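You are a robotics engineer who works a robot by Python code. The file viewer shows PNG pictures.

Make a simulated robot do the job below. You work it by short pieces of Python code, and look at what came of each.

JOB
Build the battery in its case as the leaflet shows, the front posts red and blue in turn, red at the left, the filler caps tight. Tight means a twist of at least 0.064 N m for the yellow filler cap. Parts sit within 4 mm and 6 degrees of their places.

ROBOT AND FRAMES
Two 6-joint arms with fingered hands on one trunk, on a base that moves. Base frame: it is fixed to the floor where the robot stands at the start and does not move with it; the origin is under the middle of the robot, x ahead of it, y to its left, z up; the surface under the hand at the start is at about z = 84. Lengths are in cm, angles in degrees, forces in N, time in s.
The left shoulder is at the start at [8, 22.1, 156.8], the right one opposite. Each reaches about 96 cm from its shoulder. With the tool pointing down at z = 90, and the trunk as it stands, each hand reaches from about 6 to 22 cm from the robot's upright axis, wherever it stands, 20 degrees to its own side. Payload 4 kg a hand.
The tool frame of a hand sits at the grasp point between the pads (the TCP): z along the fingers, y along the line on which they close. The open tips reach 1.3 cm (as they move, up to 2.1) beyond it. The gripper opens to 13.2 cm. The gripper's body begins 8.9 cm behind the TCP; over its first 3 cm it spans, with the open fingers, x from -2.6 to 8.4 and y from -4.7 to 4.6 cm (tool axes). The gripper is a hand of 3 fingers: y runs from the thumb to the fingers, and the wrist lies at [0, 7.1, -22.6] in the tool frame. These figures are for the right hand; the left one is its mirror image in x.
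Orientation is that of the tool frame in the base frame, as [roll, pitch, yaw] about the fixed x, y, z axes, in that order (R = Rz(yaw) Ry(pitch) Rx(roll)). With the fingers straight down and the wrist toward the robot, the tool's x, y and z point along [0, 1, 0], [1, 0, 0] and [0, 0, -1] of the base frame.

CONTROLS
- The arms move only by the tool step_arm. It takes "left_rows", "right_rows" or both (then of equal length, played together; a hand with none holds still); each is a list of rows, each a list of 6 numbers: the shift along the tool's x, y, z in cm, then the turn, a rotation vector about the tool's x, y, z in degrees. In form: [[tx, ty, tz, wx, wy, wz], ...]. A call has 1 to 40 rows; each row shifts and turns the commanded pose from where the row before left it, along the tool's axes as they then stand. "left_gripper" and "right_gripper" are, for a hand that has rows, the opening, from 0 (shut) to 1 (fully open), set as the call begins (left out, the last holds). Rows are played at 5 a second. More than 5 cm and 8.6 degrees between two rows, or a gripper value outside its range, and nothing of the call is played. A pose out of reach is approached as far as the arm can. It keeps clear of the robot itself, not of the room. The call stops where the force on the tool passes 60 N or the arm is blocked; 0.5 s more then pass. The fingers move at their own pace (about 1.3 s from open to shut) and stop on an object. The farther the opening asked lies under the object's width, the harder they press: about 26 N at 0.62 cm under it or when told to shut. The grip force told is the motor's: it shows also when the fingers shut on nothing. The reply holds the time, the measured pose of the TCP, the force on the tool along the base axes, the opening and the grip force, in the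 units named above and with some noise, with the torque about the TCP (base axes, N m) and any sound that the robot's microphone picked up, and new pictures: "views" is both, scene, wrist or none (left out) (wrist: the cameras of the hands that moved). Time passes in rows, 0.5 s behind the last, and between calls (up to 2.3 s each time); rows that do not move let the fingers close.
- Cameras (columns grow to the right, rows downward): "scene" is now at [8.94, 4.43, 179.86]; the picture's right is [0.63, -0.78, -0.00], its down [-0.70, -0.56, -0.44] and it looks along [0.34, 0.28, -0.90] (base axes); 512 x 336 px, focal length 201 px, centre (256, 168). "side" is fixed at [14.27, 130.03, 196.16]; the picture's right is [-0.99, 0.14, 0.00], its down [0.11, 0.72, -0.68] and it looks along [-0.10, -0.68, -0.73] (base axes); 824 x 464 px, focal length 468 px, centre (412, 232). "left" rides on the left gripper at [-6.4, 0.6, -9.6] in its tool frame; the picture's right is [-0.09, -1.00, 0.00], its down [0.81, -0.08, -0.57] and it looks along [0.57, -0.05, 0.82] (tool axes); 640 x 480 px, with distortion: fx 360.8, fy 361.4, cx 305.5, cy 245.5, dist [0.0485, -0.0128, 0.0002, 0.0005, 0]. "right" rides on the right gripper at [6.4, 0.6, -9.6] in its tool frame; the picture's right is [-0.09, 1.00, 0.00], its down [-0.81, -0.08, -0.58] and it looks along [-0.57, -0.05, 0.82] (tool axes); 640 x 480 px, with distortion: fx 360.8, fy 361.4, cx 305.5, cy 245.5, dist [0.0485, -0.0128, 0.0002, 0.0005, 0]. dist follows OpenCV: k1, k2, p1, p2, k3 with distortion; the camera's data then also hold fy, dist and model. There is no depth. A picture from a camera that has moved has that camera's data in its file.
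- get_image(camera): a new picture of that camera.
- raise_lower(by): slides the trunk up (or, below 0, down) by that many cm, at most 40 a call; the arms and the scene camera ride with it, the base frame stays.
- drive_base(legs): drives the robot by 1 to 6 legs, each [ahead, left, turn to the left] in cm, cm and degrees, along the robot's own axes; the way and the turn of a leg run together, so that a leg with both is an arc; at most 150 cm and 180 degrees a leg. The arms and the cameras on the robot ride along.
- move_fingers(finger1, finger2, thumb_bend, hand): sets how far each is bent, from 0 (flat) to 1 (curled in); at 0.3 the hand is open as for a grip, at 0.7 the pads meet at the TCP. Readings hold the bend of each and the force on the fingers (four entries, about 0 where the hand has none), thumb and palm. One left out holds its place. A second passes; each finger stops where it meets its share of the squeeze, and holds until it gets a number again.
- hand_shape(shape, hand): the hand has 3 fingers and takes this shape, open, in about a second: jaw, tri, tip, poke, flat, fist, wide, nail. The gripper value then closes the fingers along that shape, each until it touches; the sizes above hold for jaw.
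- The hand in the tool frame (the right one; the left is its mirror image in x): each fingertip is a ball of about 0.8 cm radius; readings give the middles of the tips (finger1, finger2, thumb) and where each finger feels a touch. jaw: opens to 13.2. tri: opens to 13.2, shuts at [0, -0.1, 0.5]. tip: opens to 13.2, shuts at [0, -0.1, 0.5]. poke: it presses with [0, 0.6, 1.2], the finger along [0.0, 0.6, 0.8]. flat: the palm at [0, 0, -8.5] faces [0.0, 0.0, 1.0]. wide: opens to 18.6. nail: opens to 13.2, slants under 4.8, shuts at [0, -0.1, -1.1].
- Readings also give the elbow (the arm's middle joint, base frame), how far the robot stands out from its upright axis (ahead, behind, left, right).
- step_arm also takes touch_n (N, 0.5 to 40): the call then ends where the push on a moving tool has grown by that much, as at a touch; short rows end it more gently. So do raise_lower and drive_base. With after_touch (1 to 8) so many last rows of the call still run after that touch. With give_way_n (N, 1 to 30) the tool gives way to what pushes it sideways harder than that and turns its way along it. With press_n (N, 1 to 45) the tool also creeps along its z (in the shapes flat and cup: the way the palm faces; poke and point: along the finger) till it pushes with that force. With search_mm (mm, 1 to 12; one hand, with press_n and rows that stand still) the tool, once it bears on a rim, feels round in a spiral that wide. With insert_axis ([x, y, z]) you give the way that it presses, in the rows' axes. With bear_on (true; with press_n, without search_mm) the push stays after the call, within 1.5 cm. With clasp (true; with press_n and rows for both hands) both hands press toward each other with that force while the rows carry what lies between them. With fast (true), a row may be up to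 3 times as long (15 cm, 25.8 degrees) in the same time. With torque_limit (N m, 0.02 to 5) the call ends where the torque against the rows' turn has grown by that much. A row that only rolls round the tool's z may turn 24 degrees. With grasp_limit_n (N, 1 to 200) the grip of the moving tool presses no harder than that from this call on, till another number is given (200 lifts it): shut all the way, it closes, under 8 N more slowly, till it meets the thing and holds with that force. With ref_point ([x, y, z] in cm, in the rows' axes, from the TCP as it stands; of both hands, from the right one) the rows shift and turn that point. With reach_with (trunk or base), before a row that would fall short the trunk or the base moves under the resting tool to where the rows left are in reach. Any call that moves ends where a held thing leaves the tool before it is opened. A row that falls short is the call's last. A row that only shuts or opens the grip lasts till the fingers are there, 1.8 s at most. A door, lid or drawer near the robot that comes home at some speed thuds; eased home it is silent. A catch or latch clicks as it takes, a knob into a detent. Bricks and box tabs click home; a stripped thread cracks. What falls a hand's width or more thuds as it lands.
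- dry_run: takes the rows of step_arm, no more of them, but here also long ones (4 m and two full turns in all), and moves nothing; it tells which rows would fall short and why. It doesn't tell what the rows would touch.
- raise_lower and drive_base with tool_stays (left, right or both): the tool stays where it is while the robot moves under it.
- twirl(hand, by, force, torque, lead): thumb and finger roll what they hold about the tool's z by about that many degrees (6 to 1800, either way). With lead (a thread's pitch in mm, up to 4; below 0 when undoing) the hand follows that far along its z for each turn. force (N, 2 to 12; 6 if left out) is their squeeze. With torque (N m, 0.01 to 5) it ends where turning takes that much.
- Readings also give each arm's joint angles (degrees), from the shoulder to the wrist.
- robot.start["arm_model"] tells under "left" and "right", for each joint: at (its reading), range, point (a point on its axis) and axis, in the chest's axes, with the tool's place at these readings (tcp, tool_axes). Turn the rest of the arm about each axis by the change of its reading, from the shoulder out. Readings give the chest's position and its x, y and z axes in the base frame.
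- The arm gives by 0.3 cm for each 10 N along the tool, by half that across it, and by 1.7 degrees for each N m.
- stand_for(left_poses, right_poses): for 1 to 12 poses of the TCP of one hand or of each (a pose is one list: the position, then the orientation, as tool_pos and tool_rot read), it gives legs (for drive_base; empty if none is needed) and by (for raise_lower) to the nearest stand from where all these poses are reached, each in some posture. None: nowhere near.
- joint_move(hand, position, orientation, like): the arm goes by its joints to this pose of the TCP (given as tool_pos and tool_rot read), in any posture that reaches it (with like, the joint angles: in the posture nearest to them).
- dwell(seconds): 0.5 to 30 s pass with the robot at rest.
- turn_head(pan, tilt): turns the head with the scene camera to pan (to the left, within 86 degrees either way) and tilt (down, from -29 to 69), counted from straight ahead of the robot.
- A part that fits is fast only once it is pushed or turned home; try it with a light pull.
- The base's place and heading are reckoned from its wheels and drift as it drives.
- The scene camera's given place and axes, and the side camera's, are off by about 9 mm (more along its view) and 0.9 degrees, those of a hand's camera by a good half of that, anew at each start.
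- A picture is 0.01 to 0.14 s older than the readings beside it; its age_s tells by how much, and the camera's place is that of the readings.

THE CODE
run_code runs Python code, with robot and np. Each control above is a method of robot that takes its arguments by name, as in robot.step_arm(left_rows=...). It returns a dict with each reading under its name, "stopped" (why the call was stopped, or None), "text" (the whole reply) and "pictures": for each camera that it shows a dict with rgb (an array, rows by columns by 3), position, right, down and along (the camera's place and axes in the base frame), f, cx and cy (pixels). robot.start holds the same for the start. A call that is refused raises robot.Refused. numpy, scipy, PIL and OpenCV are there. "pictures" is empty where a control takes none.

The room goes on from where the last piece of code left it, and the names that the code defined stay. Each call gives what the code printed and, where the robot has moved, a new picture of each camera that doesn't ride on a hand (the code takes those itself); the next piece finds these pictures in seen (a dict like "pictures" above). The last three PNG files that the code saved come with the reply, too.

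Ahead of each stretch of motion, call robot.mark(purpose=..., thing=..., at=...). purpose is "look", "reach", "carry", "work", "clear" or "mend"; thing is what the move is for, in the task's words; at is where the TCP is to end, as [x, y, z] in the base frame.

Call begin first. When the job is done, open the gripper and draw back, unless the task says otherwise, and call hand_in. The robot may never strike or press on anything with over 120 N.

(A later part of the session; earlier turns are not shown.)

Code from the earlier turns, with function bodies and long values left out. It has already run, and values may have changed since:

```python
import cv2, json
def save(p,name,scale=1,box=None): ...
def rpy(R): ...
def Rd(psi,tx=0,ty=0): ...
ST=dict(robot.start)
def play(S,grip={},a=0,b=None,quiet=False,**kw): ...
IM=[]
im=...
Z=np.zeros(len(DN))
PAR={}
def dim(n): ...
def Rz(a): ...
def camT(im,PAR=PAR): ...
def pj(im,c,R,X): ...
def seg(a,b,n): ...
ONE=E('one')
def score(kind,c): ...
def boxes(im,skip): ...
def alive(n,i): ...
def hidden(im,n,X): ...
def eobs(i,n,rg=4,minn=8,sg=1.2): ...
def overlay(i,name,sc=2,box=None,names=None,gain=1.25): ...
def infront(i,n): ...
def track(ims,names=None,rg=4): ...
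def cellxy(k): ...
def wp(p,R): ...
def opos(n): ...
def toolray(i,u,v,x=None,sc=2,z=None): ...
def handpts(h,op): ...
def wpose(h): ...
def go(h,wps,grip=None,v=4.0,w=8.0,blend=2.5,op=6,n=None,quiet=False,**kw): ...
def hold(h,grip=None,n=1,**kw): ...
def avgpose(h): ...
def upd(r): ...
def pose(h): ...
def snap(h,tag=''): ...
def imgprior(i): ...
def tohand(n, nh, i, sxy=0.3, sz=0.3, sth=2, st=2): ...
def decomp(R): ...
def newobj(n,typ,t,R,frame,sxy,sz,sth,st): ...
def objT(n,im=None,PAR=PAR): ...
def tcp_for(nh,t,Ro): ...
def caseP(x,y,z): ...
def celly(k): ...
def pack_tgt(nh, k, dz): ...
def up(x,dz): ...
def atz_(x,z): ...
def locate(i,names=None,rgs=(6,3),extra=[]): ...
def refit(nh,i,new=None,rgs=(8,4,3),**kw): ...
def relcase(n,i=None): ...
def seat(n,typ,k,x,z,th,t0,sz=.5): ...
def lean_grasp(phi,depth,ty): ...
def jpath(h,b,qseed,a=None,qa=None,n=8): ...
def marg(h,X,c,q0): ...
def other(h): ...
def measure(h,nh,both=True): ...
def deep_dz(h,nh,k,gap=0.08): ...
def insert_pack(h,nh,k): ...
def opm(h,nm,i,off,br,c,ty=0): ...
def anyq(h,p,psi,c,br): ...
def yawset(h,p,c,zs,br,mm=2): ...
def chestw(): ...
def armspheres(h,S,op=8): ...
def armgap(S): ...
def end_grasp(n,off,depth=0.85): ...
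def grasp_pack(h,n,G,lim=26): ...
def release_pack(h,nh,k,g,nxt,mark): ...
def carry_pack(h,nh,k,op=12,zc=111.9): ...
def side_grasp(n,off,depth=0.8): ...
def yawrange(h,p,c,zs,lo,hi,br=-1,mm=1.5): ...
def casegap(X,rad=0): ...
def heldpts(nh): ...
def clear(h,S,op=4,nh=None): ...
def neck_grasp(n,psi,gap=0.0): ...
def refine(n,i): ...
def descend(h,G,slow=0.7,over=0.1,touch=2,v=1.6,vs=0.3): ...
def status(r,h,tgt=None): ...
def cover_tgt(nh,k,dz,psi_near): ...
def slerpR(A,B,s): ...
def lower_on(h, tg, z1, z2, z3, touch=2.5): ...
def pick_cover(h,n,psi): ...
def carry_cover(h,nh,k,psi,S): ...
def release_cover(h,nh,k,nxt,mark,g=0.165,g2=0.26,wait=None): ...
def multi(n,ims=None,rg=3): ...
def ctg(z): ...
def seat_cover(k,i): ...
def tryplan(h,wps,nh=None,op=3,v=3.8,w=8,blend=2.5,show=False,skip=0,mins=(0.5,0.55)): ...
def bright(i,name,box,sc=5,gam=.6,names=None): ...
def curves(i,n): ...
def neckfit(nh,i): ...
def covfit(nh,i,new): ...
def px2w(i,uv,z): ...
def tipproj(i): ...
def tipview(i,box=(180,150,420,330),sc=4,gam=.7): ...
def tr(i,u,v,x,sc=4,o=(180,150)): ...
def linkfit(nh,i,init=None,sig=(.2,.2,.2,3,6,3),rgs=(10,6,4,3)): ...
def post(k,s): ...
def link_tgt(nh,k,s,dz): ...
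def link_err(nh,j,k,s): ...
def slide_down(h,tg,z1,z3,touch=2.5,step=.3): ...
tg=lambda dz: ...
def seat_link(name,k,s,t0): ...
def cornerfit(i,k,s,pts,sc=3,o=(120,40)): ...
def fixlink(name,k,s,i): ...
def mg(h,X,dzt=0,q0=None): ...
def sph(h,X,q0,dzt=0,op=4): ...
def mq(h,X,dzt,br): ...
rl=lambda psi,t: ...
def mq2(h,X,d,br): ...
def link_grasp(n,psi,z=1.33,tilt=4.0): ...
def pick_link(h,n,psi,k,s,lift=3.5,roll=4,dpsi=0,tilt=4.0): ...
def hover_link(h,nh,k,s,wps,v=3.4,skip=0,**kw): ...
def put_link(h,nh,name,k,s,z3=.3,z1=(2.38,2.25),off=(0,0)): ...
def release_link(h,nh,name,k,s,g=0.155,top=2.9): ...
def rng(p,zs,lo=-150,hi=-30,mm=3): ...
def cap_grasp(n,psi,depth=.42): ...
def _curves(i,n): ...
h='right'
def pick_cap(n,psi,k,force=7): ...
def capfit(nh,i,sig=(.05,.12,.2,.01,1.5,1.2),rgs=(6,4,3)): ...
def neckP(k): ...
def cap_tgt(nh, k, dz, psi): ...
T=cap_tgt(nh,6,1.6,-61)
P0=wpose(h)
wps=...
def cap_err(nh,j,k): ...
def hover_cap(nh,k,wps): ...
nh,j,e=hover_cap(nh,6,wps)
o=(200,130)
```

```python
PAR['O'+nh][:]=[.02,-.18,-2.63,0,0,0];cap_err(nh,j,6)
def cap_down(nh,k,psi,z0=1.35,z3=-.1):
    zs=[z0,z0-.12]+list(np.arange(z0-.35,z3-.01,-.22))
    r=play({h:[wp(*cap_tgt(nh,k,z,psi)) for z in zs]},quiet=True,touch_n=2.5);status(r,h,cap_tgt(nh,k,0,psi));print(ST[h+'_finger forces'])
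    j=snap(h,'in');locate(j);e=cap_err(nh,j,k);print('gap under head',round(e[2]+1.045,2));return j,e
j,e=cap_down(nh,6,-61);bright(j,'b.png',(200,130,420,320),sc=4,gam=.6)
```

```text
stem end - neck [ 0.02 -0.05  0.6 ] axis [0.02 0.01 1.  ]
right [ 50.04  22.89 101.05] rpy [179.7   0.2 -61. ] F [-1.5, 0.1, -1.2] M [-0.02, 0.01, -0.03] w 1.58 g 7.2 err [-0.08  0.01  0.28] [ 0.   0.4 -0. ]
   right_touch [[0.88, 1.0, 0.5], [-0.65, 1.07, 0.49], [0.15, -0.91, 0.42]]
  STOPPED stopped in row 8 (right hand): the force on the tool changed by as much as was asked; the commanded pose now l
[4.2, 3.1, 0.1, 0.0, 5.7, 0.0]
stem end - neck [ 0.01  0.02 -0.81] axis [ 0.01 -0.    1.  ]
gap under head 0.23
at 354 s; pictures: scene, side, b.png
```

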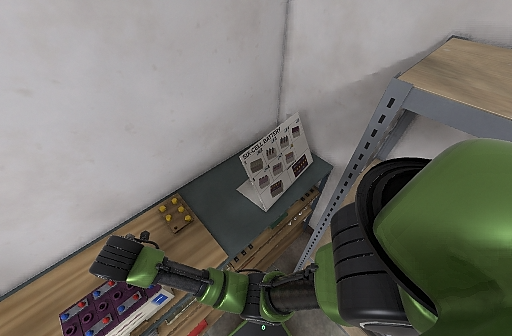

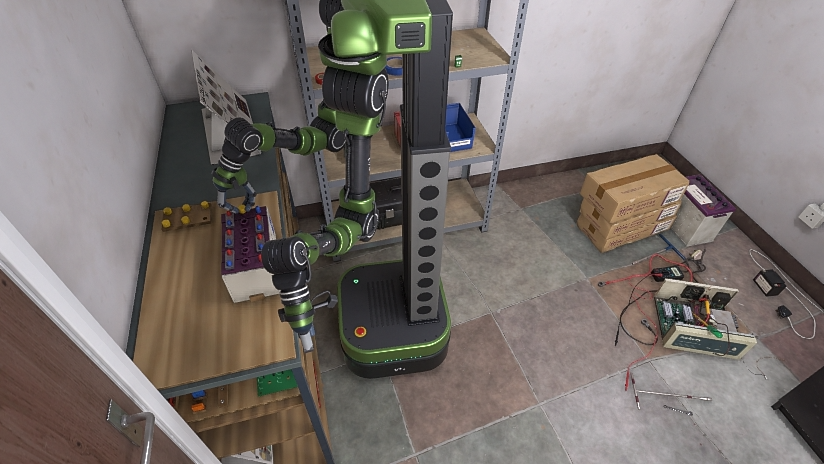

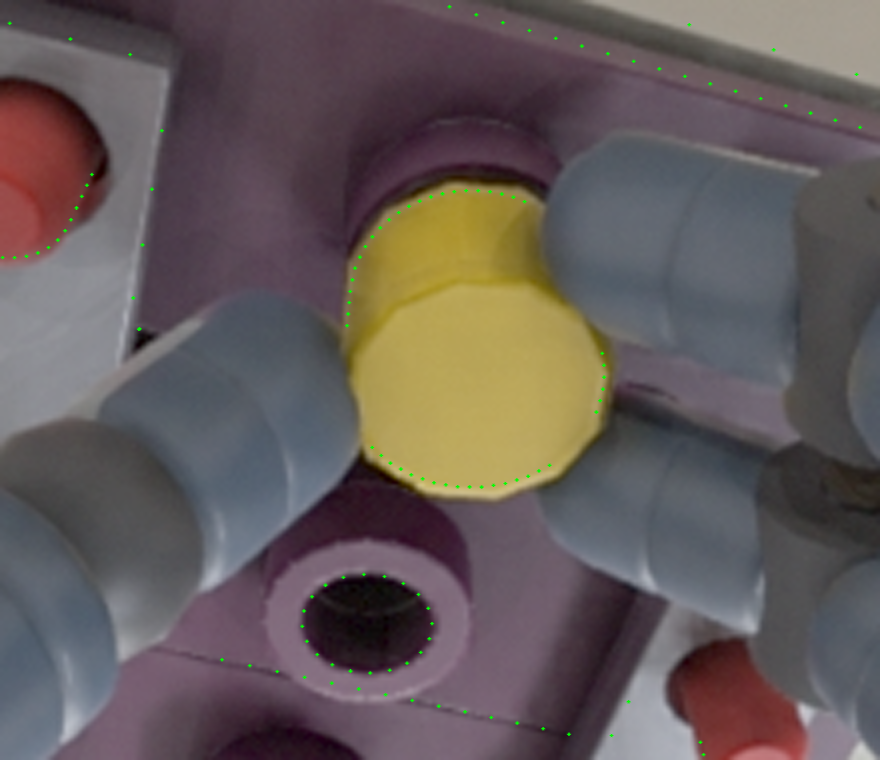

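```python
AX=np.array([.02,.19,0])
def stroke(deg,press=3.5,tl=.11,force=None,pre=0,n=None):
    n=n or int(np.ceil(deg/8.2));kw={}
    if force: kw=dict(right_gripper=0.0,grasp_limit_n=force)
    if press: kw['press_n']=press
    if tl: kw['torque_limit']=tl
    a=rpy(wpose(h)[1])[2]
    r=upd(robot.step_arm(right_rows=[[0]*6]*pre+[[0,0,0,0,0,deg/n]]*n,ref_point=list(AX),**kw));status(r,h);print('  turned',round((a-rpy(wpose(h)[1])[2]+180)%360-180,1),ST[h+'_fingertips'],ST[h+'_finger forces']);return r
robot.mark(purpose='work',thing='filler cap on cell 6',at=list(np.round(pose(h)[0],1)))
r=stroke(62,pre=1);print(r['text'][:600])
j=snap(h,'turn');locate(j);e=cap_err(nh,j,6);bright(j,'b.png',(200,130,420,320),sc=4,gam=.6)
```

```text
right [ 50.13  22.74 100.96] rpy [ 179.9    0.1 -122.6] F [0.7, 0.1, 2.1] M [0.04, 0.02, -0.01] w 1.60 g 7.1
   right_touch [[0.79, 1.01, 0.52], [-0.67, 0.92, 0.43], [0.06, -0.95, 0.31]]
  turned 61.6 [[1.16, 1.46, 0.52], [-1.23, 1.43, 0.5], [-0.02, -1.59, 0.31]] [4.3, 3.3, 0.0, 0.1, 7.4, 0.1]
t: 356.0
left_tool_pos: [29.79, 69.92, 99.89]
left_tool_rot: [179.9, 0.0, 10.1]
left_wrist_force: [-0.9, 0.4, -0.2]
left_moment: [0.01, -0.01, 0.0]
left_width: 1.91
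left_grip_force: 0.1
left_shape: jaw
left_bend: [0.64, 0.64, 0.64]
left_finger forces: [0.0, 0.1, 0.0, 0.0, 0.0, 0.1]
left_fingertips: [[-1.19, 1.76, 0.61], [1.25, 1.77, 0.45], [-0.08, -1.91, 0.42]]
left_joint angles: [59.1, 3.7, 0.0, 122.9, -24.6, -93.8, -148.4]
left_elbow: [16.01, 37.26, 105.2]
right_tool_pos: [49.93, 22.77, 100.98]
right_tool_rot: [179.9, 0.2, -122.6]
right_wrist_force: [0.7, 0.1, 2.1]
right_moment: [0.04, 0.02,
stem end - neck [ 0.03 -0.   -0.9 ] axis [ 0. -0.  1.]
at 356 s; pictures: scene, side, b.png
```

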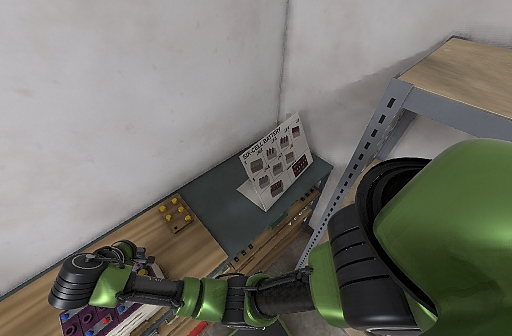

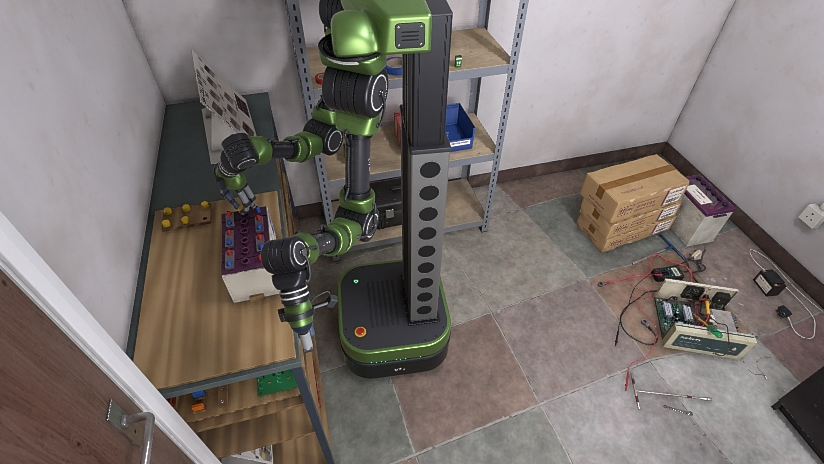

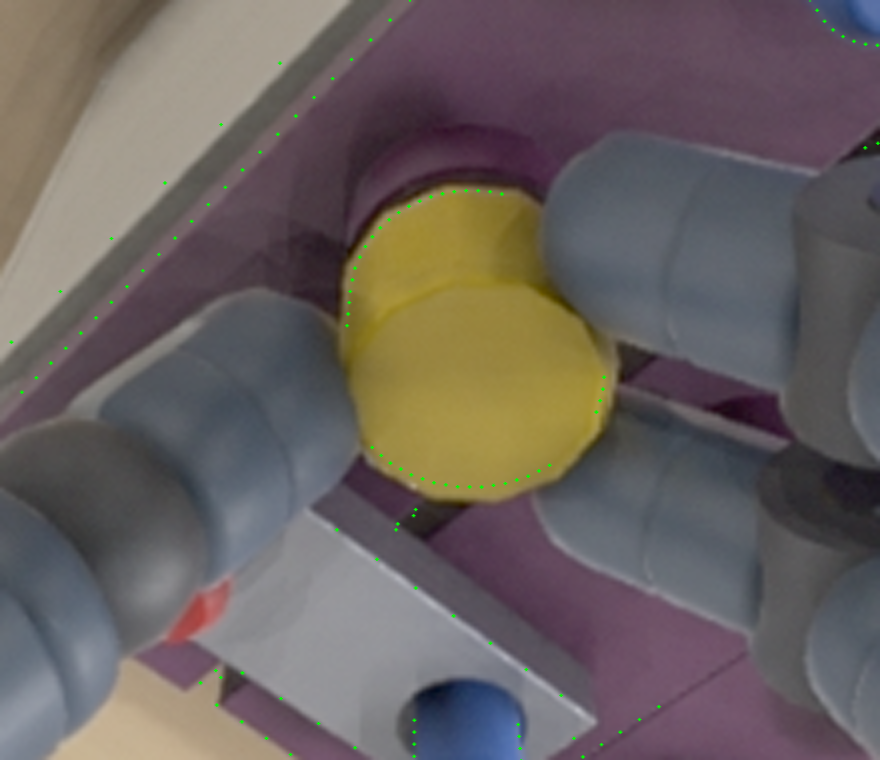

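```python
def cap_pose(k,psi,z):
    R=Rd(psi);p=neckP(k)-R@AX;p[2]=neckP(k)[2]+z;return p,R
def wind_back(k,psi,z,g=.18):
    P=wpose(h);a=rpy(P[1])[2];n=int(np.ceil(abs(psi-a)/8.3));e=P[0]-cap_pose(k,a,z)[0]
    S=[P]+[(cap_pose(k,a+(psi-a)*s,z)[0]+e*max(0,1-2*s),slerpR(P[1],Rd(psi),s)) for s in np.arange(1,n+1)/n]
    r=play({h:[wp(*x) for x in S]},{h:g},quiet=True);status(r,h,S[-1]);return r
def capview(i): 
    v=IM[i]['rgb'][160:270,265:375];return cv2.resize((255*(v/255)**.7).astype('uint8'),None,fx=4,fy=4,interpolation=cv2.INTER_CUBIC)
print(neckP(6))
wind_back(6,-61,1.72);j0=snap(h,'back');locate(j0);print(np.round(wpose(h)[0]-cap_pose(6,-61,1.72)[0],2))
r=stroke(62,pre=1,force=7);print(ST['t'])
j=snap(h,'turn');locate(j);print(np.round(wpose(h)[0]-cap_pose(6,rpy(wpose(h)[1])[2],1.72)[0],2));save(np.hstack([capview(j0),capview(j)]),'b.png')
```

```text
[49.96 22.78 99.08]
right [ 50.15  22.89 100.73] rpy [179.8  -0.3 -61.3] F [-0.6, 0.7, -0.1] M [0.01, -0.02, 0.0] w 2.40 g 0.0 err [ 0.03  0.   -0.07] [-0.4  0.  -0.3]
[ 0.05 -0.01 -0.06]
right [ 50.07  22.61 100.46] rpy [-179.9    0.  -123.6] F [0.8, 0.5, 2.5] M [0.05, 0.04, 0.01] w 1.73 g 6.5
   right_touch [[0.72, 1.14, 0.52], [-0.77, 1.1, 0.37], [-0.1, -0.96, 0.26]]
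  turned 62.2 [[1.22, 1.53, 0.58], [-1.26, 1.56, 0.4], [-0.02, -1.55, 0.31]] [3.8, 3.7, 0.0, 0.1, 5.9, 0.0]
362.3
[-0.01  0.01 -0.31]
at 362 s; pictures: scene, side, b.png
```

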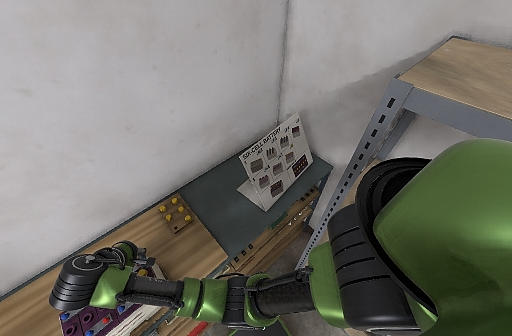

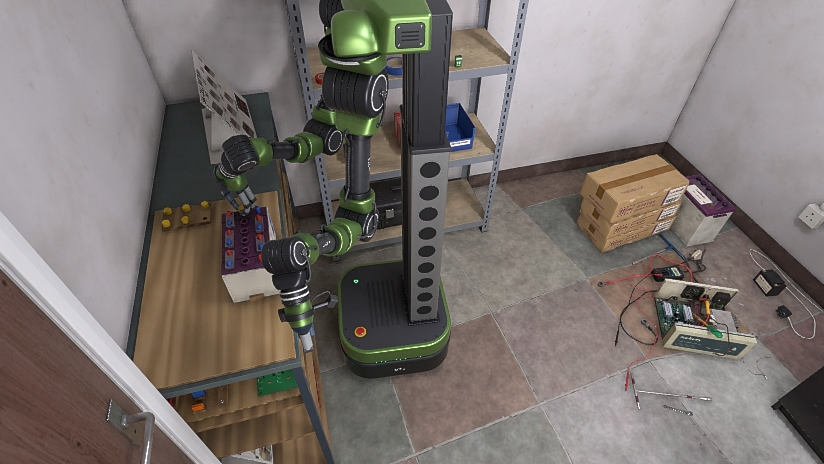

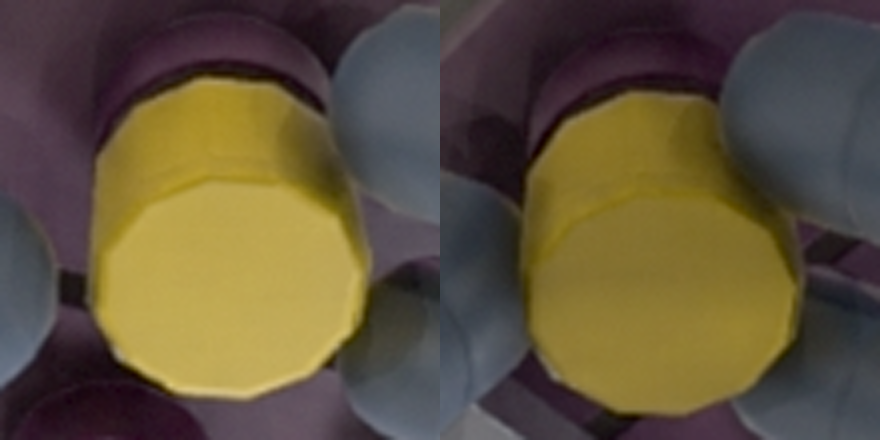

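```python
LOG=[]
def captop(i,k):
    # height of the cap's top over the neck, from the far edge of its outline
    im=IM[i];c,Rc,p,R=camT(im);n=neckP(k);F=cv2.GaussianBlur(im['rgb'].astype('f'),(0,0),.6);Y=np.minimum(F[...,0],F[...,1])-F[...,2]
    an=np.radians(np.arange(-40,41,2.));D=(-R[:,0][None]*np.cos(an)[:,None]+R[:,1][None]*np.sin(an)[:,None]);D[:,2]=0;D/=np.linalg.norm(D,axis=1)[:,None]
    zs=np.arange(1.0,2.6,.01);o=[]
    for d in D:
        uv=pj(im,c,Rc,n+d*1.07+np.c_[0*zs,0*zs,zs]);v=cv2.remap(Y,uv[None,:,0].astype('f'),uv[None,:,1].astype('f'),cv2.INTER_LINEAR)[0]
        m=(v[:15].mean()+v[-15:].mean())/2;o.append(zs[np.argmax(v<m)])
    return round(float(np.mean(o)),3)
def cycle(k,psi0,psi1,z=1.83,force=7,tl=.11,press=3.0):
    wind_back(k,psi0,z);j0=snap(h,'back');locate(j0);top=captop(j0,k)
    r=stroke(psi0-psi1,pre=1,force=force,tl=tl,press=press)
    j=snap(h,'turn');locate(j);print('  top before',top,'after',captop(j,k),'hand',np.round(wpose(h)[0]-cap_pose(k,rpy(wpose(h)[1])[2],0)[0],2),'t',ST['t']);LOG.append((k,j0,j));return r,j0,j
print([captop(m,6) for m in range(117,len(IM))])
V=[]
for _ in range(2):
    r,j0,j=cycle(6,-61,-123);V+=[capview(j0),capview(j)]
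    if r['stopped'] or abs(ST['right_moment'][2])>.05: break
save(np.hstack(V),'b.png')
```

```text
[1.777, 1.715, 1.749, 1.748]
right [ 50.07  22.97 100.79] rpy [179.8   0.  -61.1] F [-0.9, 1.2, 0.4] M [0.0, 0.01, 0.04] w 2.33 g 0.0 err [-0.05  0.08 -0.12] [-0.1  0.2 -0.1]
Traceback (most recent call last):
  File "code70", line 4, in curves
    out=_curves(i,n);o=OBJ[n]
  File "code135", line 6, in _curves
    return _curves0(i,n)
  File "code18", line 43, in curves
    out+=[(c,'bright') for c in rect(-E('cw'),E('cw'),-E('cl'),E('cl'),E('ch'),14,24)]
                                ~~~~^^^^^^^^^^^^^^^^^^^^^^^^^^^^^^^^^^^^^^^^^^^^^^^^^
  File "code18", line 8, in rect
    c=[V(x0,y0,z),V(x1,y0,z),V(x1,y1,z),V(x0,y1,z)]; return [seg(c[k],c[(k+1)%4],ny if k%2 else nx) for k in range(4)]
       ~^^^^^^^^^
TypeError: 'list' object is not callable
at 365 s; pictures: scene, side
```

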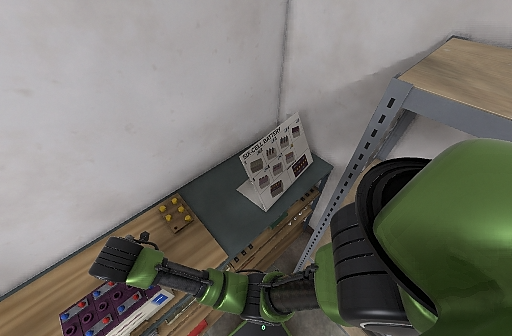

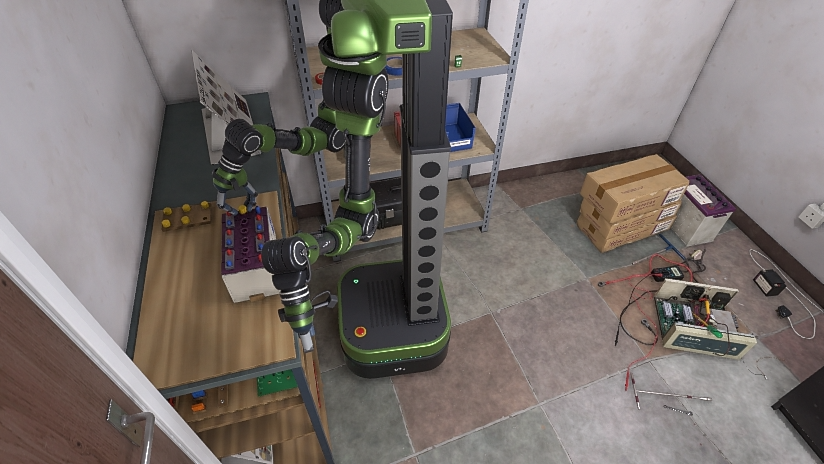

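```python
import linecache
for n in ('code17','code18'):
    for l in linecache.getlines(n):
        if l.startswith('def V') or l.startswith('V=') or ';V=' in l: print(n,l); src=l
exec(src);print(V(Z,ONE,Z).shape)
j0=len(IM)-1;locate(j0);print(captop(j0,6))
```

```text
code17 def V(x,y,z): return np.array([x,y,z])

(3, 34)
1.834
at 365 s; pictures: none, as the robot has not moved
```

```python
r=stroke(62,pre=1,force=7,press=3);j=snap(h,'turn');locate(j);print(captop(j,6));PICS=[capview(j0),capview(j)]
if not r['stopped'] and abs(ST['right_moment'][2])<.05:
    r,j0,j=cycle(6,-61,-123);PICS+=[capview(j0),capview(j)]
save(np.hstack(PICS),'b.png')
```

```text
right [ 50.11  22.63 100.63] rpy [ 179.8   -0.  -123. ] F [-0.1, -1.4, 3.5] M [-0.03, -0.01, 0.04] w 1.48 g 6.7
   right_touch [[0.78, 1.05, 0.51], [-0.81, 1.12, 0.49], [0.01, -0.89, 0.39]]
  turned 62.0 [[1.23, 1.65, 0.49], [-1.13, 1.54, 0.47], [0.05, -1.5, 0.4]] [4.3, 3.6, 0.0, 0.0, 7.4, 0.1]
1.739
right [ 50.15  23.01 100.85] rpy [179.7  -0.4 -60.9] F [-0.2, -0.4, -0.2] M [-0.02, 0.0, 0.0] w 2.32 g 0.1 err [ 0.03  0.12 -0.07] [-0.5  0.1  0.1]
right [ 50.09  22.74 100.69] rpy [-180.    -0.1 -123.1] F [-0.5, -0.8, 3.2] M [-0.03, 0.01, 0.04] w 1.49 g 7.5
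   right_touch [[0.98, 1.11, 0.49], [-0.7, 1.05, 0.51], [0.18, -0.94, 0.41]]
  turned 62.2 [[1.16, 1.62, 0.5], [-1.22, 1.47, 0.52], [-0.09, -1.66, 0.47]] [4.6, 3.2, 0.1, 0.0, 7.1, 0.0]
  top before 1.822 after 1.705 hand [0.01 0.04 1.59] t 374.9
at 375 s; pictures: scene, side, b.png
```

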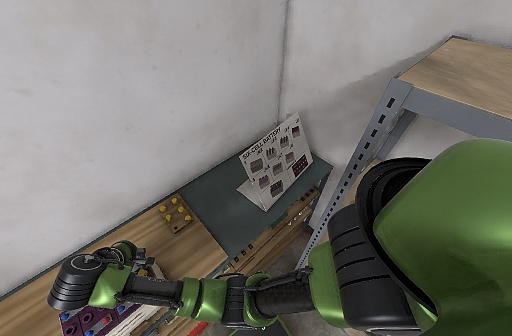

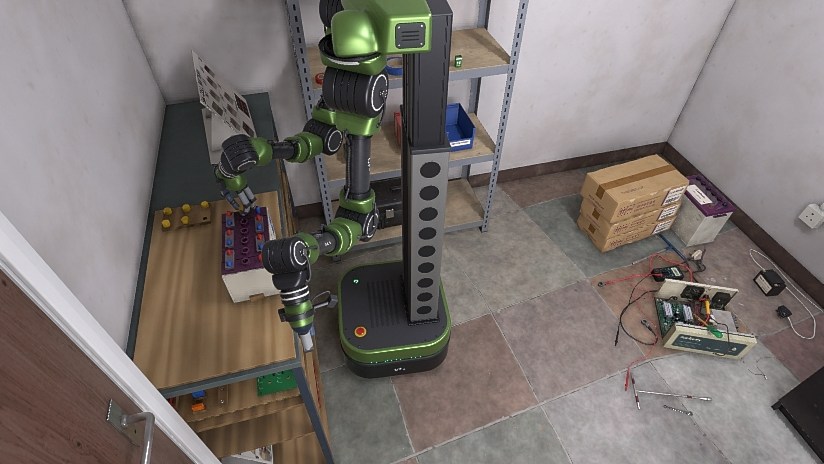

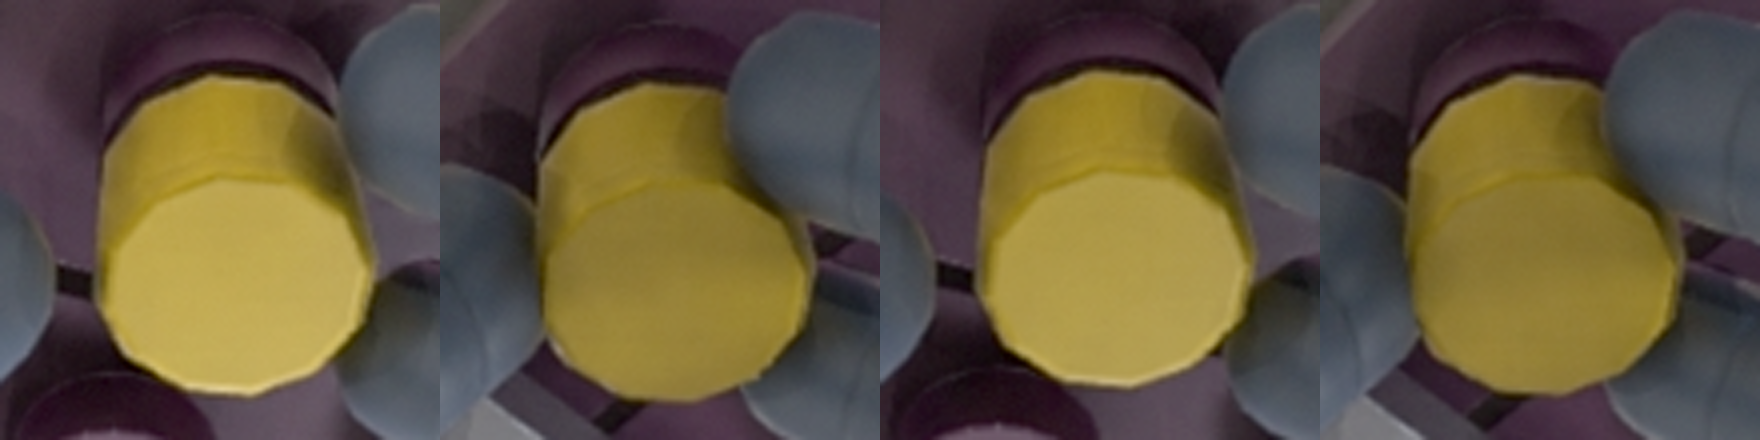

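```python
def capgap(i,k,show=False):
    im=IM[i];c,Rc,p,R=camT(im);n=neckP(k);F=im['rgb'].astype('f')
    an=np.radians(np.arange(-30,16,1.5));D=(R[:,0][None]*np.cos(an)[:,None]+R[:,1][None]*np.sin(an)[:,None]);D[:,2]=0;D/=np.linalg.norm(D,axis=1)[:,None]
    zs=np.arange(-1.4,2.2,.01);A=[]
    for d in D:
        uv=pj(im,c,Rc,n+d*1.09+np.c_[0*zs,0*zs,zs]);A.append(cv2.remap(F,uv[None,:,0].astype('f'),uv[None,:,1].astype('f'),cv2.INTER_CUBIC)[0])
    return np.array(A),zs
import matplotlib
rows=[]
for m in range(117,len(IM)):
    A,zs=capgap(m,6);rows+=[np.clip(255*(np.clip(A,0,255)/255)**.55,0,255),np.zeros((2,len(zs),3))]
im=np.vstack(rows).astype('uint8');im=cv2.resize(im,None,fx=4,fy=3,interpolation=cv2.INTER_NEAREST)
for z in(-1,0,.2,1.6): cv2.line(im,(int((z+1.4)*400),0),(int((z+1.4)*400),im.shape[0]),(0,255,0),1)
save(im,'a.png')
```

```text
Traceback (most recent call last):
  File "code146", line 8, in <module>
    import matplotlib
ModuleNotFoundError: No module named 'matplotlib'
at 375 s; pictures: none, as the robot has not moved
```

```python
rows=[]
for m in range(117,len(IM)):
    A,zs=capgap(m,6);rows+=[np.clip(255*(np.clip(A,0,255)/255)**.55,0,255),np.zeros((2,len(zs),3))]
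im=np.vstack(rows).astype('uint8');im=cv2.resize(im,None,fx=4,fy=3,interpolation=cv2.INTER_NEAREST)
for z in(-1,0,.2,1.6): cv2.line(im,(int((z+1.4)*400),0),(int((z+1.4)*400),im.shape[0]),(0,255,0),1)
save(im,'a.png')
```

```text
at 375 s; pictures: a.png
```

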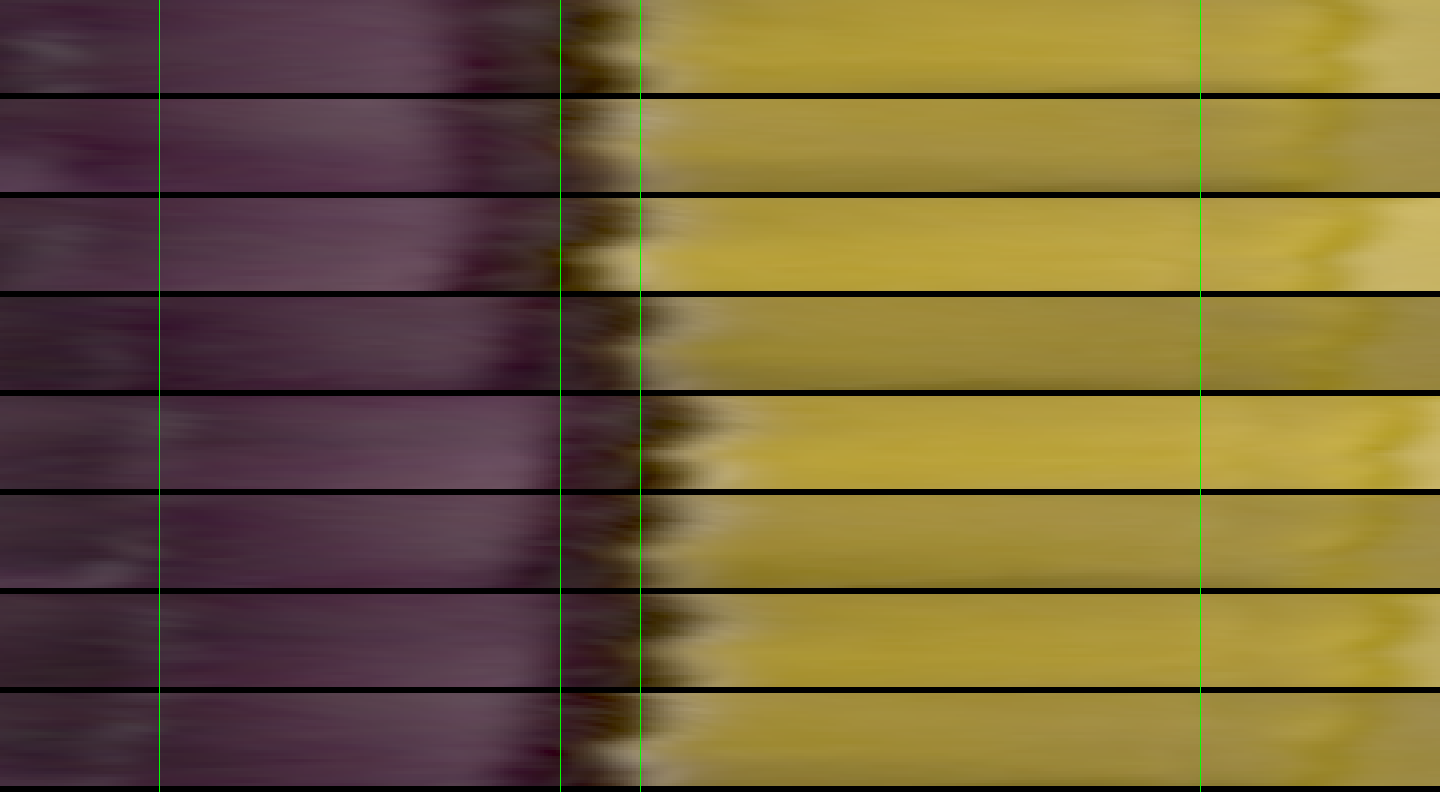

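```python
def band(i,k):
    A,zs=capgap(i,k);L=A.mean(0);g=L[:,1];y=L[:,1]-L[:,2]
    a=np.argmax(y>(y[-40:].mean())*.4);m=a-60+np.argmin(g[a-60:a]);hi=g[max(0,m-45):m].max();lo=g[m];b=m-np.argmax(g[m::-1]>(hi+lo)/2)
    return round(zs[a]-zs[b],3)
print([band(m,6) for m in range(117,len(IM))])
PICS=[]
for _ in range(2):
    r,j0,j=cycle(6,-61,-123);PICS+=[capview(j0),capview(j)];print(band(j0,6),band(j,6))
    if r['stopped'] or abs(ST['right_moment'][2])>.07: break
save(np.hstack(PICS),'b.png')
```

```text
[np.float64(0.49), np.float64(0.46), np.float64(0.44), np.float64(0.43), np.float64(0.4), np.float64(0.37), np.float64(0.38), np.float64(0.35)]
right [ 50.17  22.96 100.74] rpy [-179.8   -0.2  -61.1] F [-0.1, -1.2, -0.6] M [0.0, -0.02, 0.03] w 2.20 g 0.0 err [ 0.05  0.07 -0.17] [-0.1 -0.3 -0.1]
right [ 50.18  22.76 100.55] rpy [ 179.8    0.3 -122.8] F [-0.6, -1.6, 3.5] M [-0.04, 0.05, 0.01] w 1.57 g 6.4
   right_touch [[0.74, 1.16, 0.5], [-0.87, 1.11, 0.49], [-0.1, -0.94, 0.31]]
  turned 61.5 [[1.15, 1.62, 0.47], [-1.24, 1.63, 0.53], [0.09, -1.48, 0.3]] [4.6, 3.9, 0.0, 0.1, 7.3, 0.1]
  top before 1.795 after 1.77 hand [0.07 0.01 1.49] t 381.2
0.33 0.3
right [ 50.13  23.16 100.71] rpy [179.8  -0.6 -61.6] F [0.1, -0.3, 0.1] M [-0.02, 0.0, 0.01] w 2.31 g 0.0 err [ 0.01  0.27 -0.2 ] [-0.6 -0.1 -0.6]
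right [ 50.19  22.76 100.6 ] rpy [-179.7   -0.5 -123.3] F [-1.3, -0.9, 2.2] M [-0.01, 0.01, 0.03] w 1.59 g 7.2
   right_touch [[0.94, 1.15, 0.48], [-0.81, 0.96, 0.52], [0.11, -0.85, 0.28]]
  turned 61.6 [[1.11, 1.69, 0.53], [-1.19, 1.37, 0.55], [0.06, -1.59, 0.32]] [4.9, 3.1, 0.0, 0.0, 6.5, 0.1]
  top before 1.711 after 1.687 hand [0.06 0.07 1.54] t 387.6
0.3 0.28
at 388 s; pictures: scene, side, b.png
```

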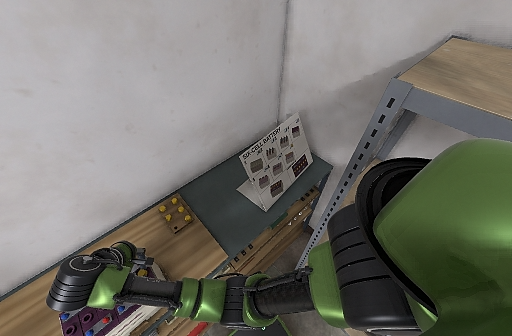

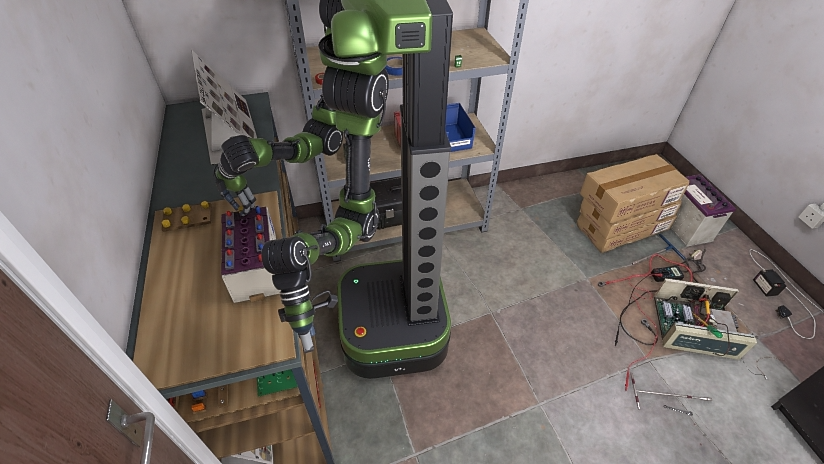

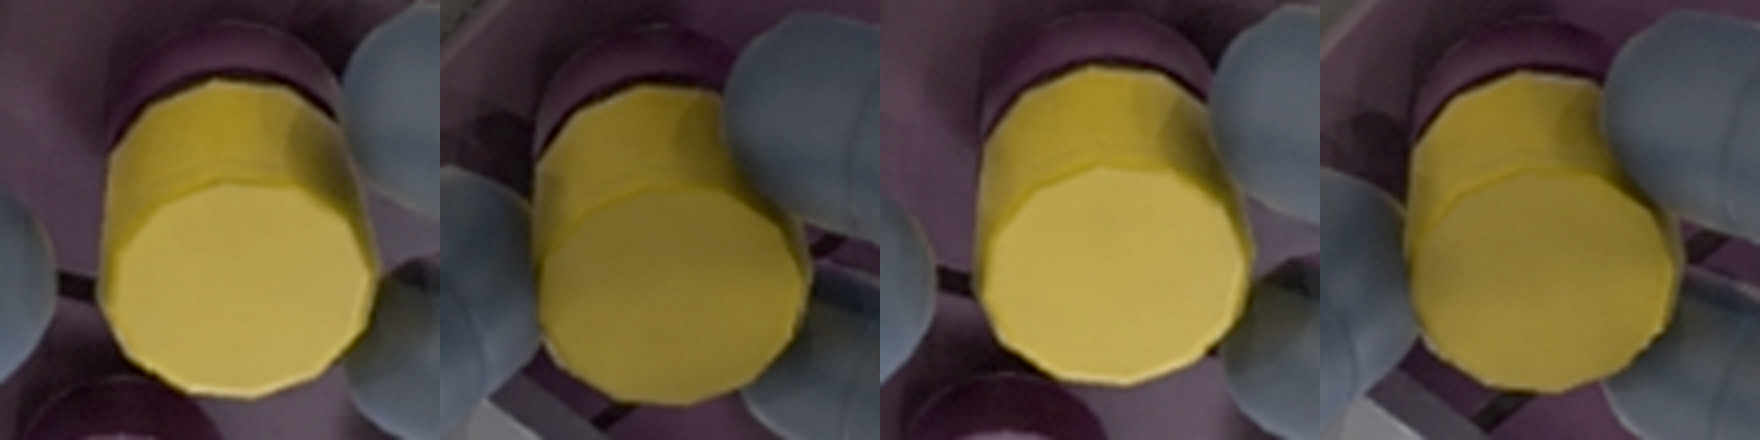

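```python
PICS=[];last=band(j,6)
for _ in range(2):
    r,j0,j=cycle(6,-61,-123,tl=.09);PICS+=[capview(j0),capview(j)];b=band(j,6);print(band(j0,6),b)
    if r['stopped'] or abs(ST['right_moment'][2])>.06 or b>last-.005: break
    last=b
save(np.hstack(PICS),'b.png')
```

```text
right [ 50.2   23.01 100.77] rpy [-179.9    0.3  -61.1] F [0.3, -0.4, 0.1] M [0.03, -0.02, -0.01] w 2.34 g 0.1 err [ 0.08  0.12 -0.14] [ 0.3  0.  -0.1]
right [ 50.12  22.77 100.52] rpy [ 179.6    0.1 -123.2] F [0.1, -1.5, 2.7] M [0.01, 0.03, 0.02] w 1.65 g 6.4
   right_touch [[0.74, 1.03, 0.55], [-0.65, 1.04, 0.5], [-0.01, -0.94, 0.28]]
  turned 62.2 [[1.2, 1.55, 0.51], [-1.22, 1.44, 0.5], [0.01, -1.58, 0.23]] [4.4, 2.9, 0.1, 0.1, 6.8, 0.1]
  top before 1.716 after 1.589 hand [0.01 0.02 1.53] t 394.0
0.26 0.24
right [ 50.07  22.99 100.84] rpy [-179.8    0.   -60.8] F [0.3, -0.3, -0.5] M [0.04, 0.04, 0.01] w 2.38 g 0.0 err [-0.05  0.1  -0.07] [ 0.1 -0.2  0.2]
right [ 50.04  22.83 100.64] rpy [ 179.9    0.1 -123.4] F [-0.1, -1.9, 2.5] M [-0.01, 0.0, 0.01] w 1.66 g 7.5
   right_touch [[0.68, 1.09, 0.48], [-0.81, 1.01, 0.47], [-0.12, -1.02, 0.34]]
  turned 62.5 [[1.15, 1.49, 0.46], [-1.35, 1.47, 0.53], [0.06, -1.61, 0.31]] [4.3, 3.1, 0.0, 0.1, 7.5, 0.0]
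  top before 1.685 after 1.571 hand [-0.03  0.01  1.54] t 400.5
0.25 0.23
at 401 s; pictures: scene, side, b.png
```

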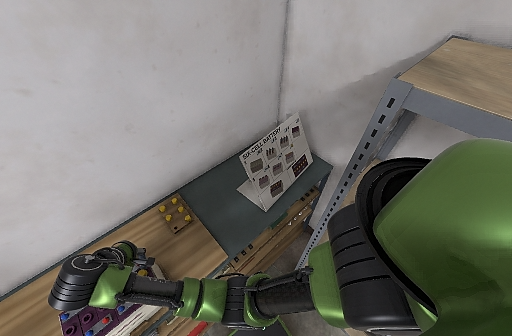

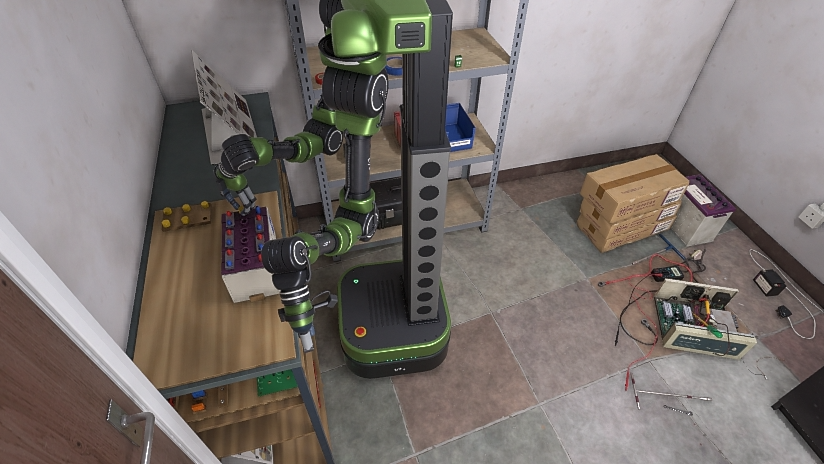

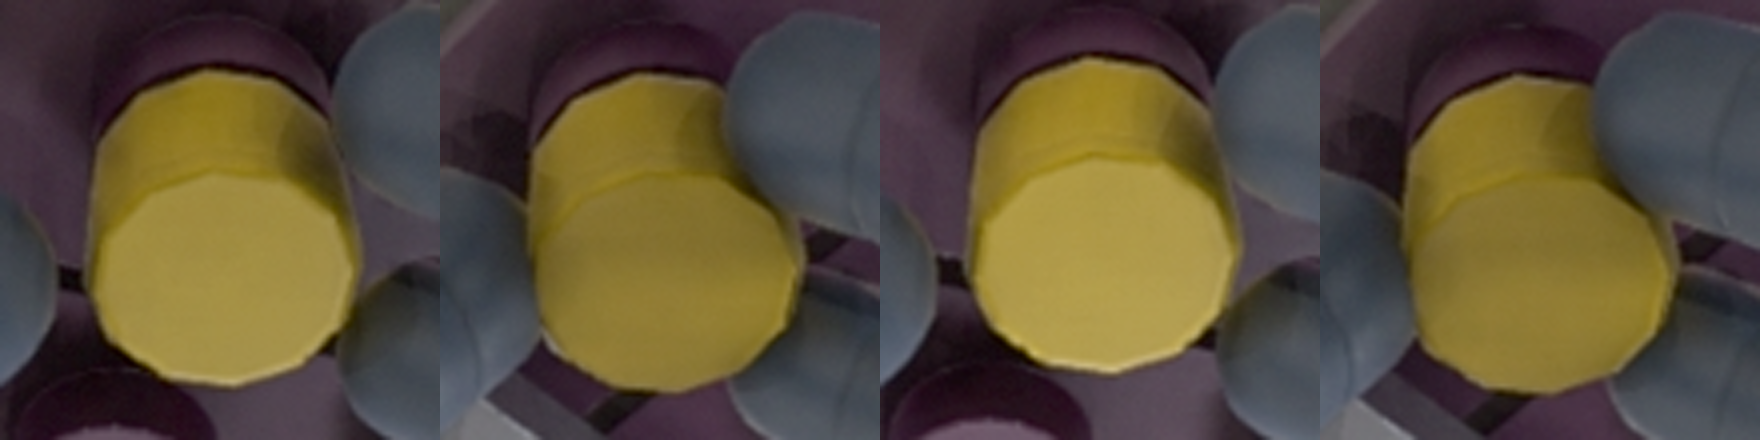

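```python
r,j0,j=cycle(6,-61,-106,z=1.72,tl=.09,force=11);print(band(j0,6),band(j,6))
save(np.hstack([capview(j0),capview(j)]),'b.png')
```

```text
right [ 50.21  22.99 100.72] rpy [179.9  -0.5 -60.9] F [-0.3, 0.5, 0.1] M [-0.02, 0.0, 0.0] w 2.43 g 0.1 err [ 0.09  0.1  -0.08] [-0.5 -0.1  0.1]
right [ 50.16  22.8  100.64] rpy [-179.9   -0.3 -105.9] F [-1.4, -1.8, 1.5] M [0.02, 0.03, -0.01] w 1.80 g 11.2
   right_touch [[0.8, 0.95, 0.46], [-0.76, 1.09, 0.39], [-0.05, -0.85, 0.34]]
  turned 45.0 [[1.18, 1.49, 0.42], [-1.21, 1.5, 0.41], [-0.04, -1.59, 0.29]] [7.3, 4.8, 0.0, 0.1, 9.7, 0.0]
  top before 1.626 after 1.638 hand [ 0.06 -0.05  1.51] t 406.5
0.23 0.2
at 406 s; pictures: scene, side, b.png
```

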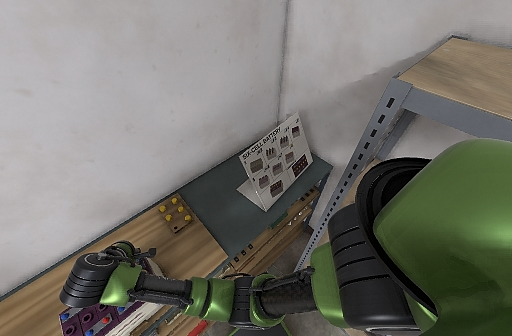

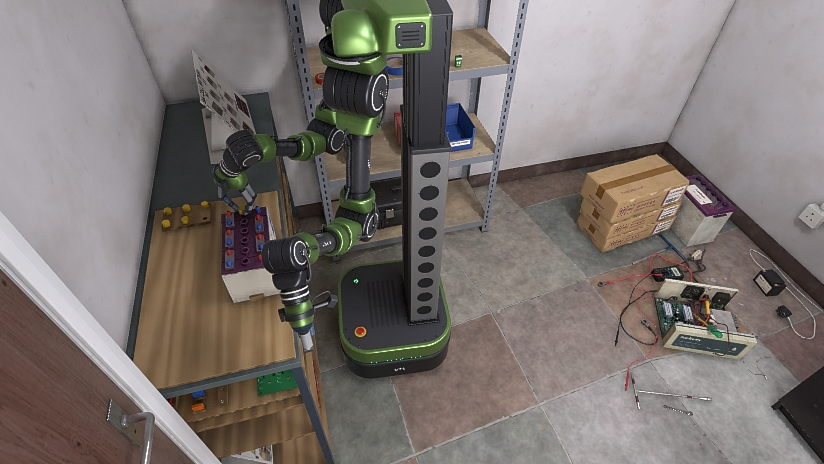

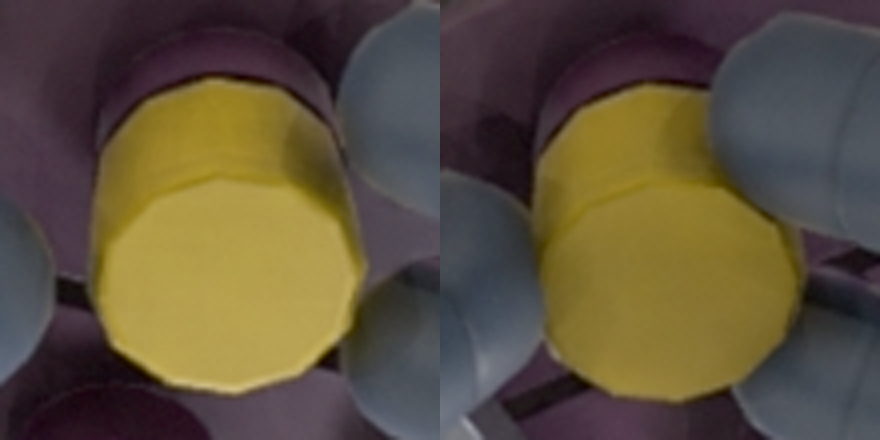

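```python
r=stroke(18,tl=.09,press=3);PICS=[]
if not r['stopped']:
    r,j0,j=cycle(6,-61,-124,z=1.72,tl=.09,force=10);PICS+=[capview(j0),capview(j)];print(band(j0,6),band(j,6));save(np.hstack(PICS),'b.png')
```

```text
right [ 50.14  22.79 100.6 ] rpy [-179.9   -0.2 -123.9] F [-2.0, -1.8, 2.0] M [-0.01, 0.06, 0.02] w 1.80 g 10.7
   right_touch [[0.83, 1.0, 0.55], [-0.72, 1.09, 0.38], [-0.01, -0.92, 0.34]]
  turned 18.1 [[1.18, 1.49, 0.42], [-1.21, 1.5, 0.41], [-0.04, -1.59, 0.29]] [7.3, 4.7, 0.0, 0.0, 9.8, 0.0]
right [ 50.18  22.87 100.66] rpy [-179.9   -0.2  -61.1] F [0.3, 0.6, 0.5] M [0.03, 0.01, 0.02] w 2.53 g 0.0 err [ 0.06 -0.01 -0.15] [-0.1 -0.2 -0.1]
right [ 50.09  22.73 100.54] rpy [-179.7   -0.  -124.3] F [-2.9, -0.3, 3.3] M [0.04, 0.06, -0.01] w 1.79 g 10.3
   right_touch [[0.72, 1.01, 0.5], [-0.85, 1.13, 0.52], [-0.01, -0.89, 0.29]]
  turned 63.3 [[1.2, 1.48, 0.52], [-1.16, 1.64, 0.47], [-0.03, -1.62, 0.26]] [5.6, 5.3, 0.0, 0.0, 7.5, 0.1]
  top before 1.575 after 1.575 hand [-0.   -0.09  1.44] t 413.9
0.21 0.6
at 414 s; pictures: scene, side, b.png
```

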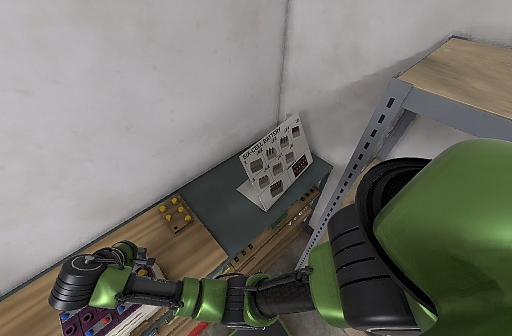

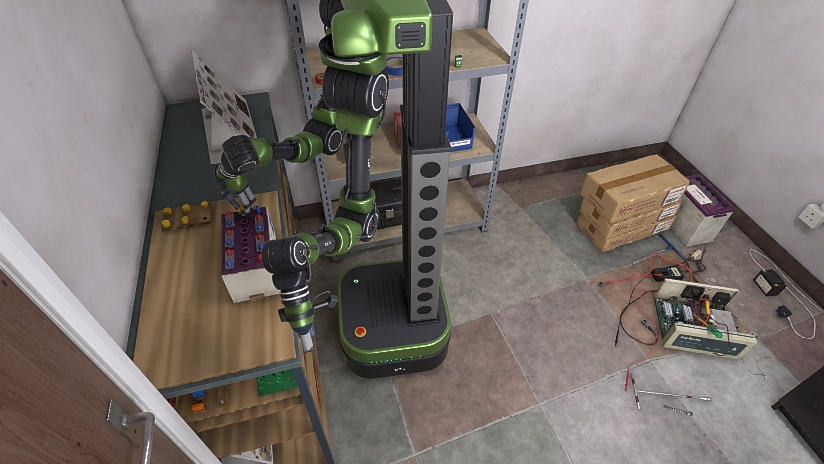

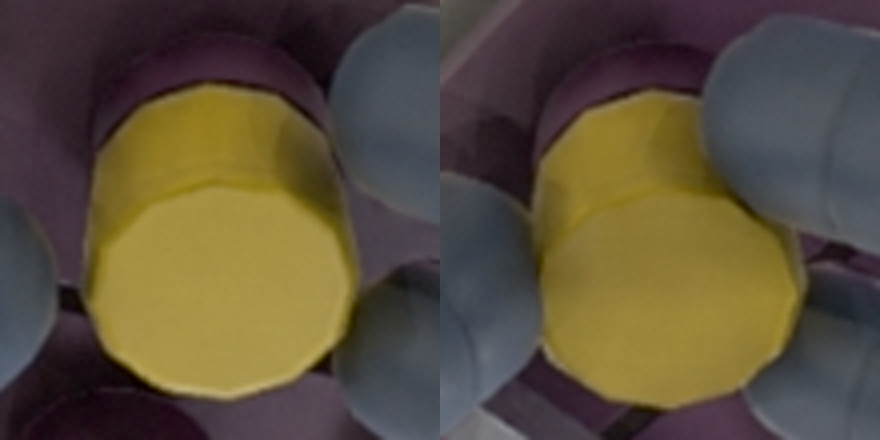

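```python
PICS=[]
for _ in range(2):
    r,j0,j=cycle(6,-61,-124,z=1.72,tl=.09,force=10);PICS+=[capview(j0),capview(j)];print(band(j0,6),band(j,6))
    if r['stopped'] or abs(ST['right_moment'][2])>.06: break
save(np.hstack(PICS),'b.png')
```

```text
right [ 50.27  22.9  100.73] rpy [-180.     0.3  -60.5] F [0.5, -0.7, -0.4] M [0.02, 0.0, 0.03] w 2.15 g 0.1 err [ 0.15  0.01 -0.08] [0.3 0.1 0.5]
right [ 50.3   22.81 100.52] rpy [ 179.6    0.4 -123.8] F [-2.2, -2.0, 2.7] M [0.03, 0.02, 0.03] w 1.61 g 10.0
   right_touch [[0.91, 1.12, 0.53], [-0.75, 1.17, 0.53], [-0.11, -0.76, 0.3]]
  turned 63.1 [[1.27, 1.53, 0.59], [-1.18, 1.65, 0.56], [0.0, -1.47, 0.29]] [6.5, 4.6, 0.0, 0.0, 8.6, 0.0]
  top before 1.54 after 1.565 hand [ 0.11 -0.08  1.5 ] t 420.2
0.6 0.6
right [ 50.04  23.11 100.57] rpy [179.7  -0.3 -60.9] F [-0.5, -0.4, -0.9] M [-0.01, 0.0, 0.01] w 2.31 g 0.1 err [-0.08  0.22 -0.23] [-0.4  0.1  0.1]
right [ 50.18  22.89 100.46] rpy [ 180.    -0.4 -113.1] F [0.6, -0.6, 0.3] M [-0.01, 0.0, 0.0] w 1.46 g 9.9
   right_touch [[0.92, 1.26, 0.54], [-0.68, 0.87, 0.54], [0.08, -0.91, 0.34]]
  STOPPED stopped in row 9 (right hand): the torque grew by the amount asked; the commanded pose is now the measured one
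  turned 52.0 [[1.22, 1.61, 0.51], [-1.15, 1.28, 0.49], [-0.03, -1.46, 0.42]] [7.2, 4.6, 0.1, 0.0, 9.6, 0.0]
  top before 1.515 after 1.433 hand [0.06 0.11 1.45] t 426.4
0.6 0.6
at 426 s; pictures: scene, side, b.png
```

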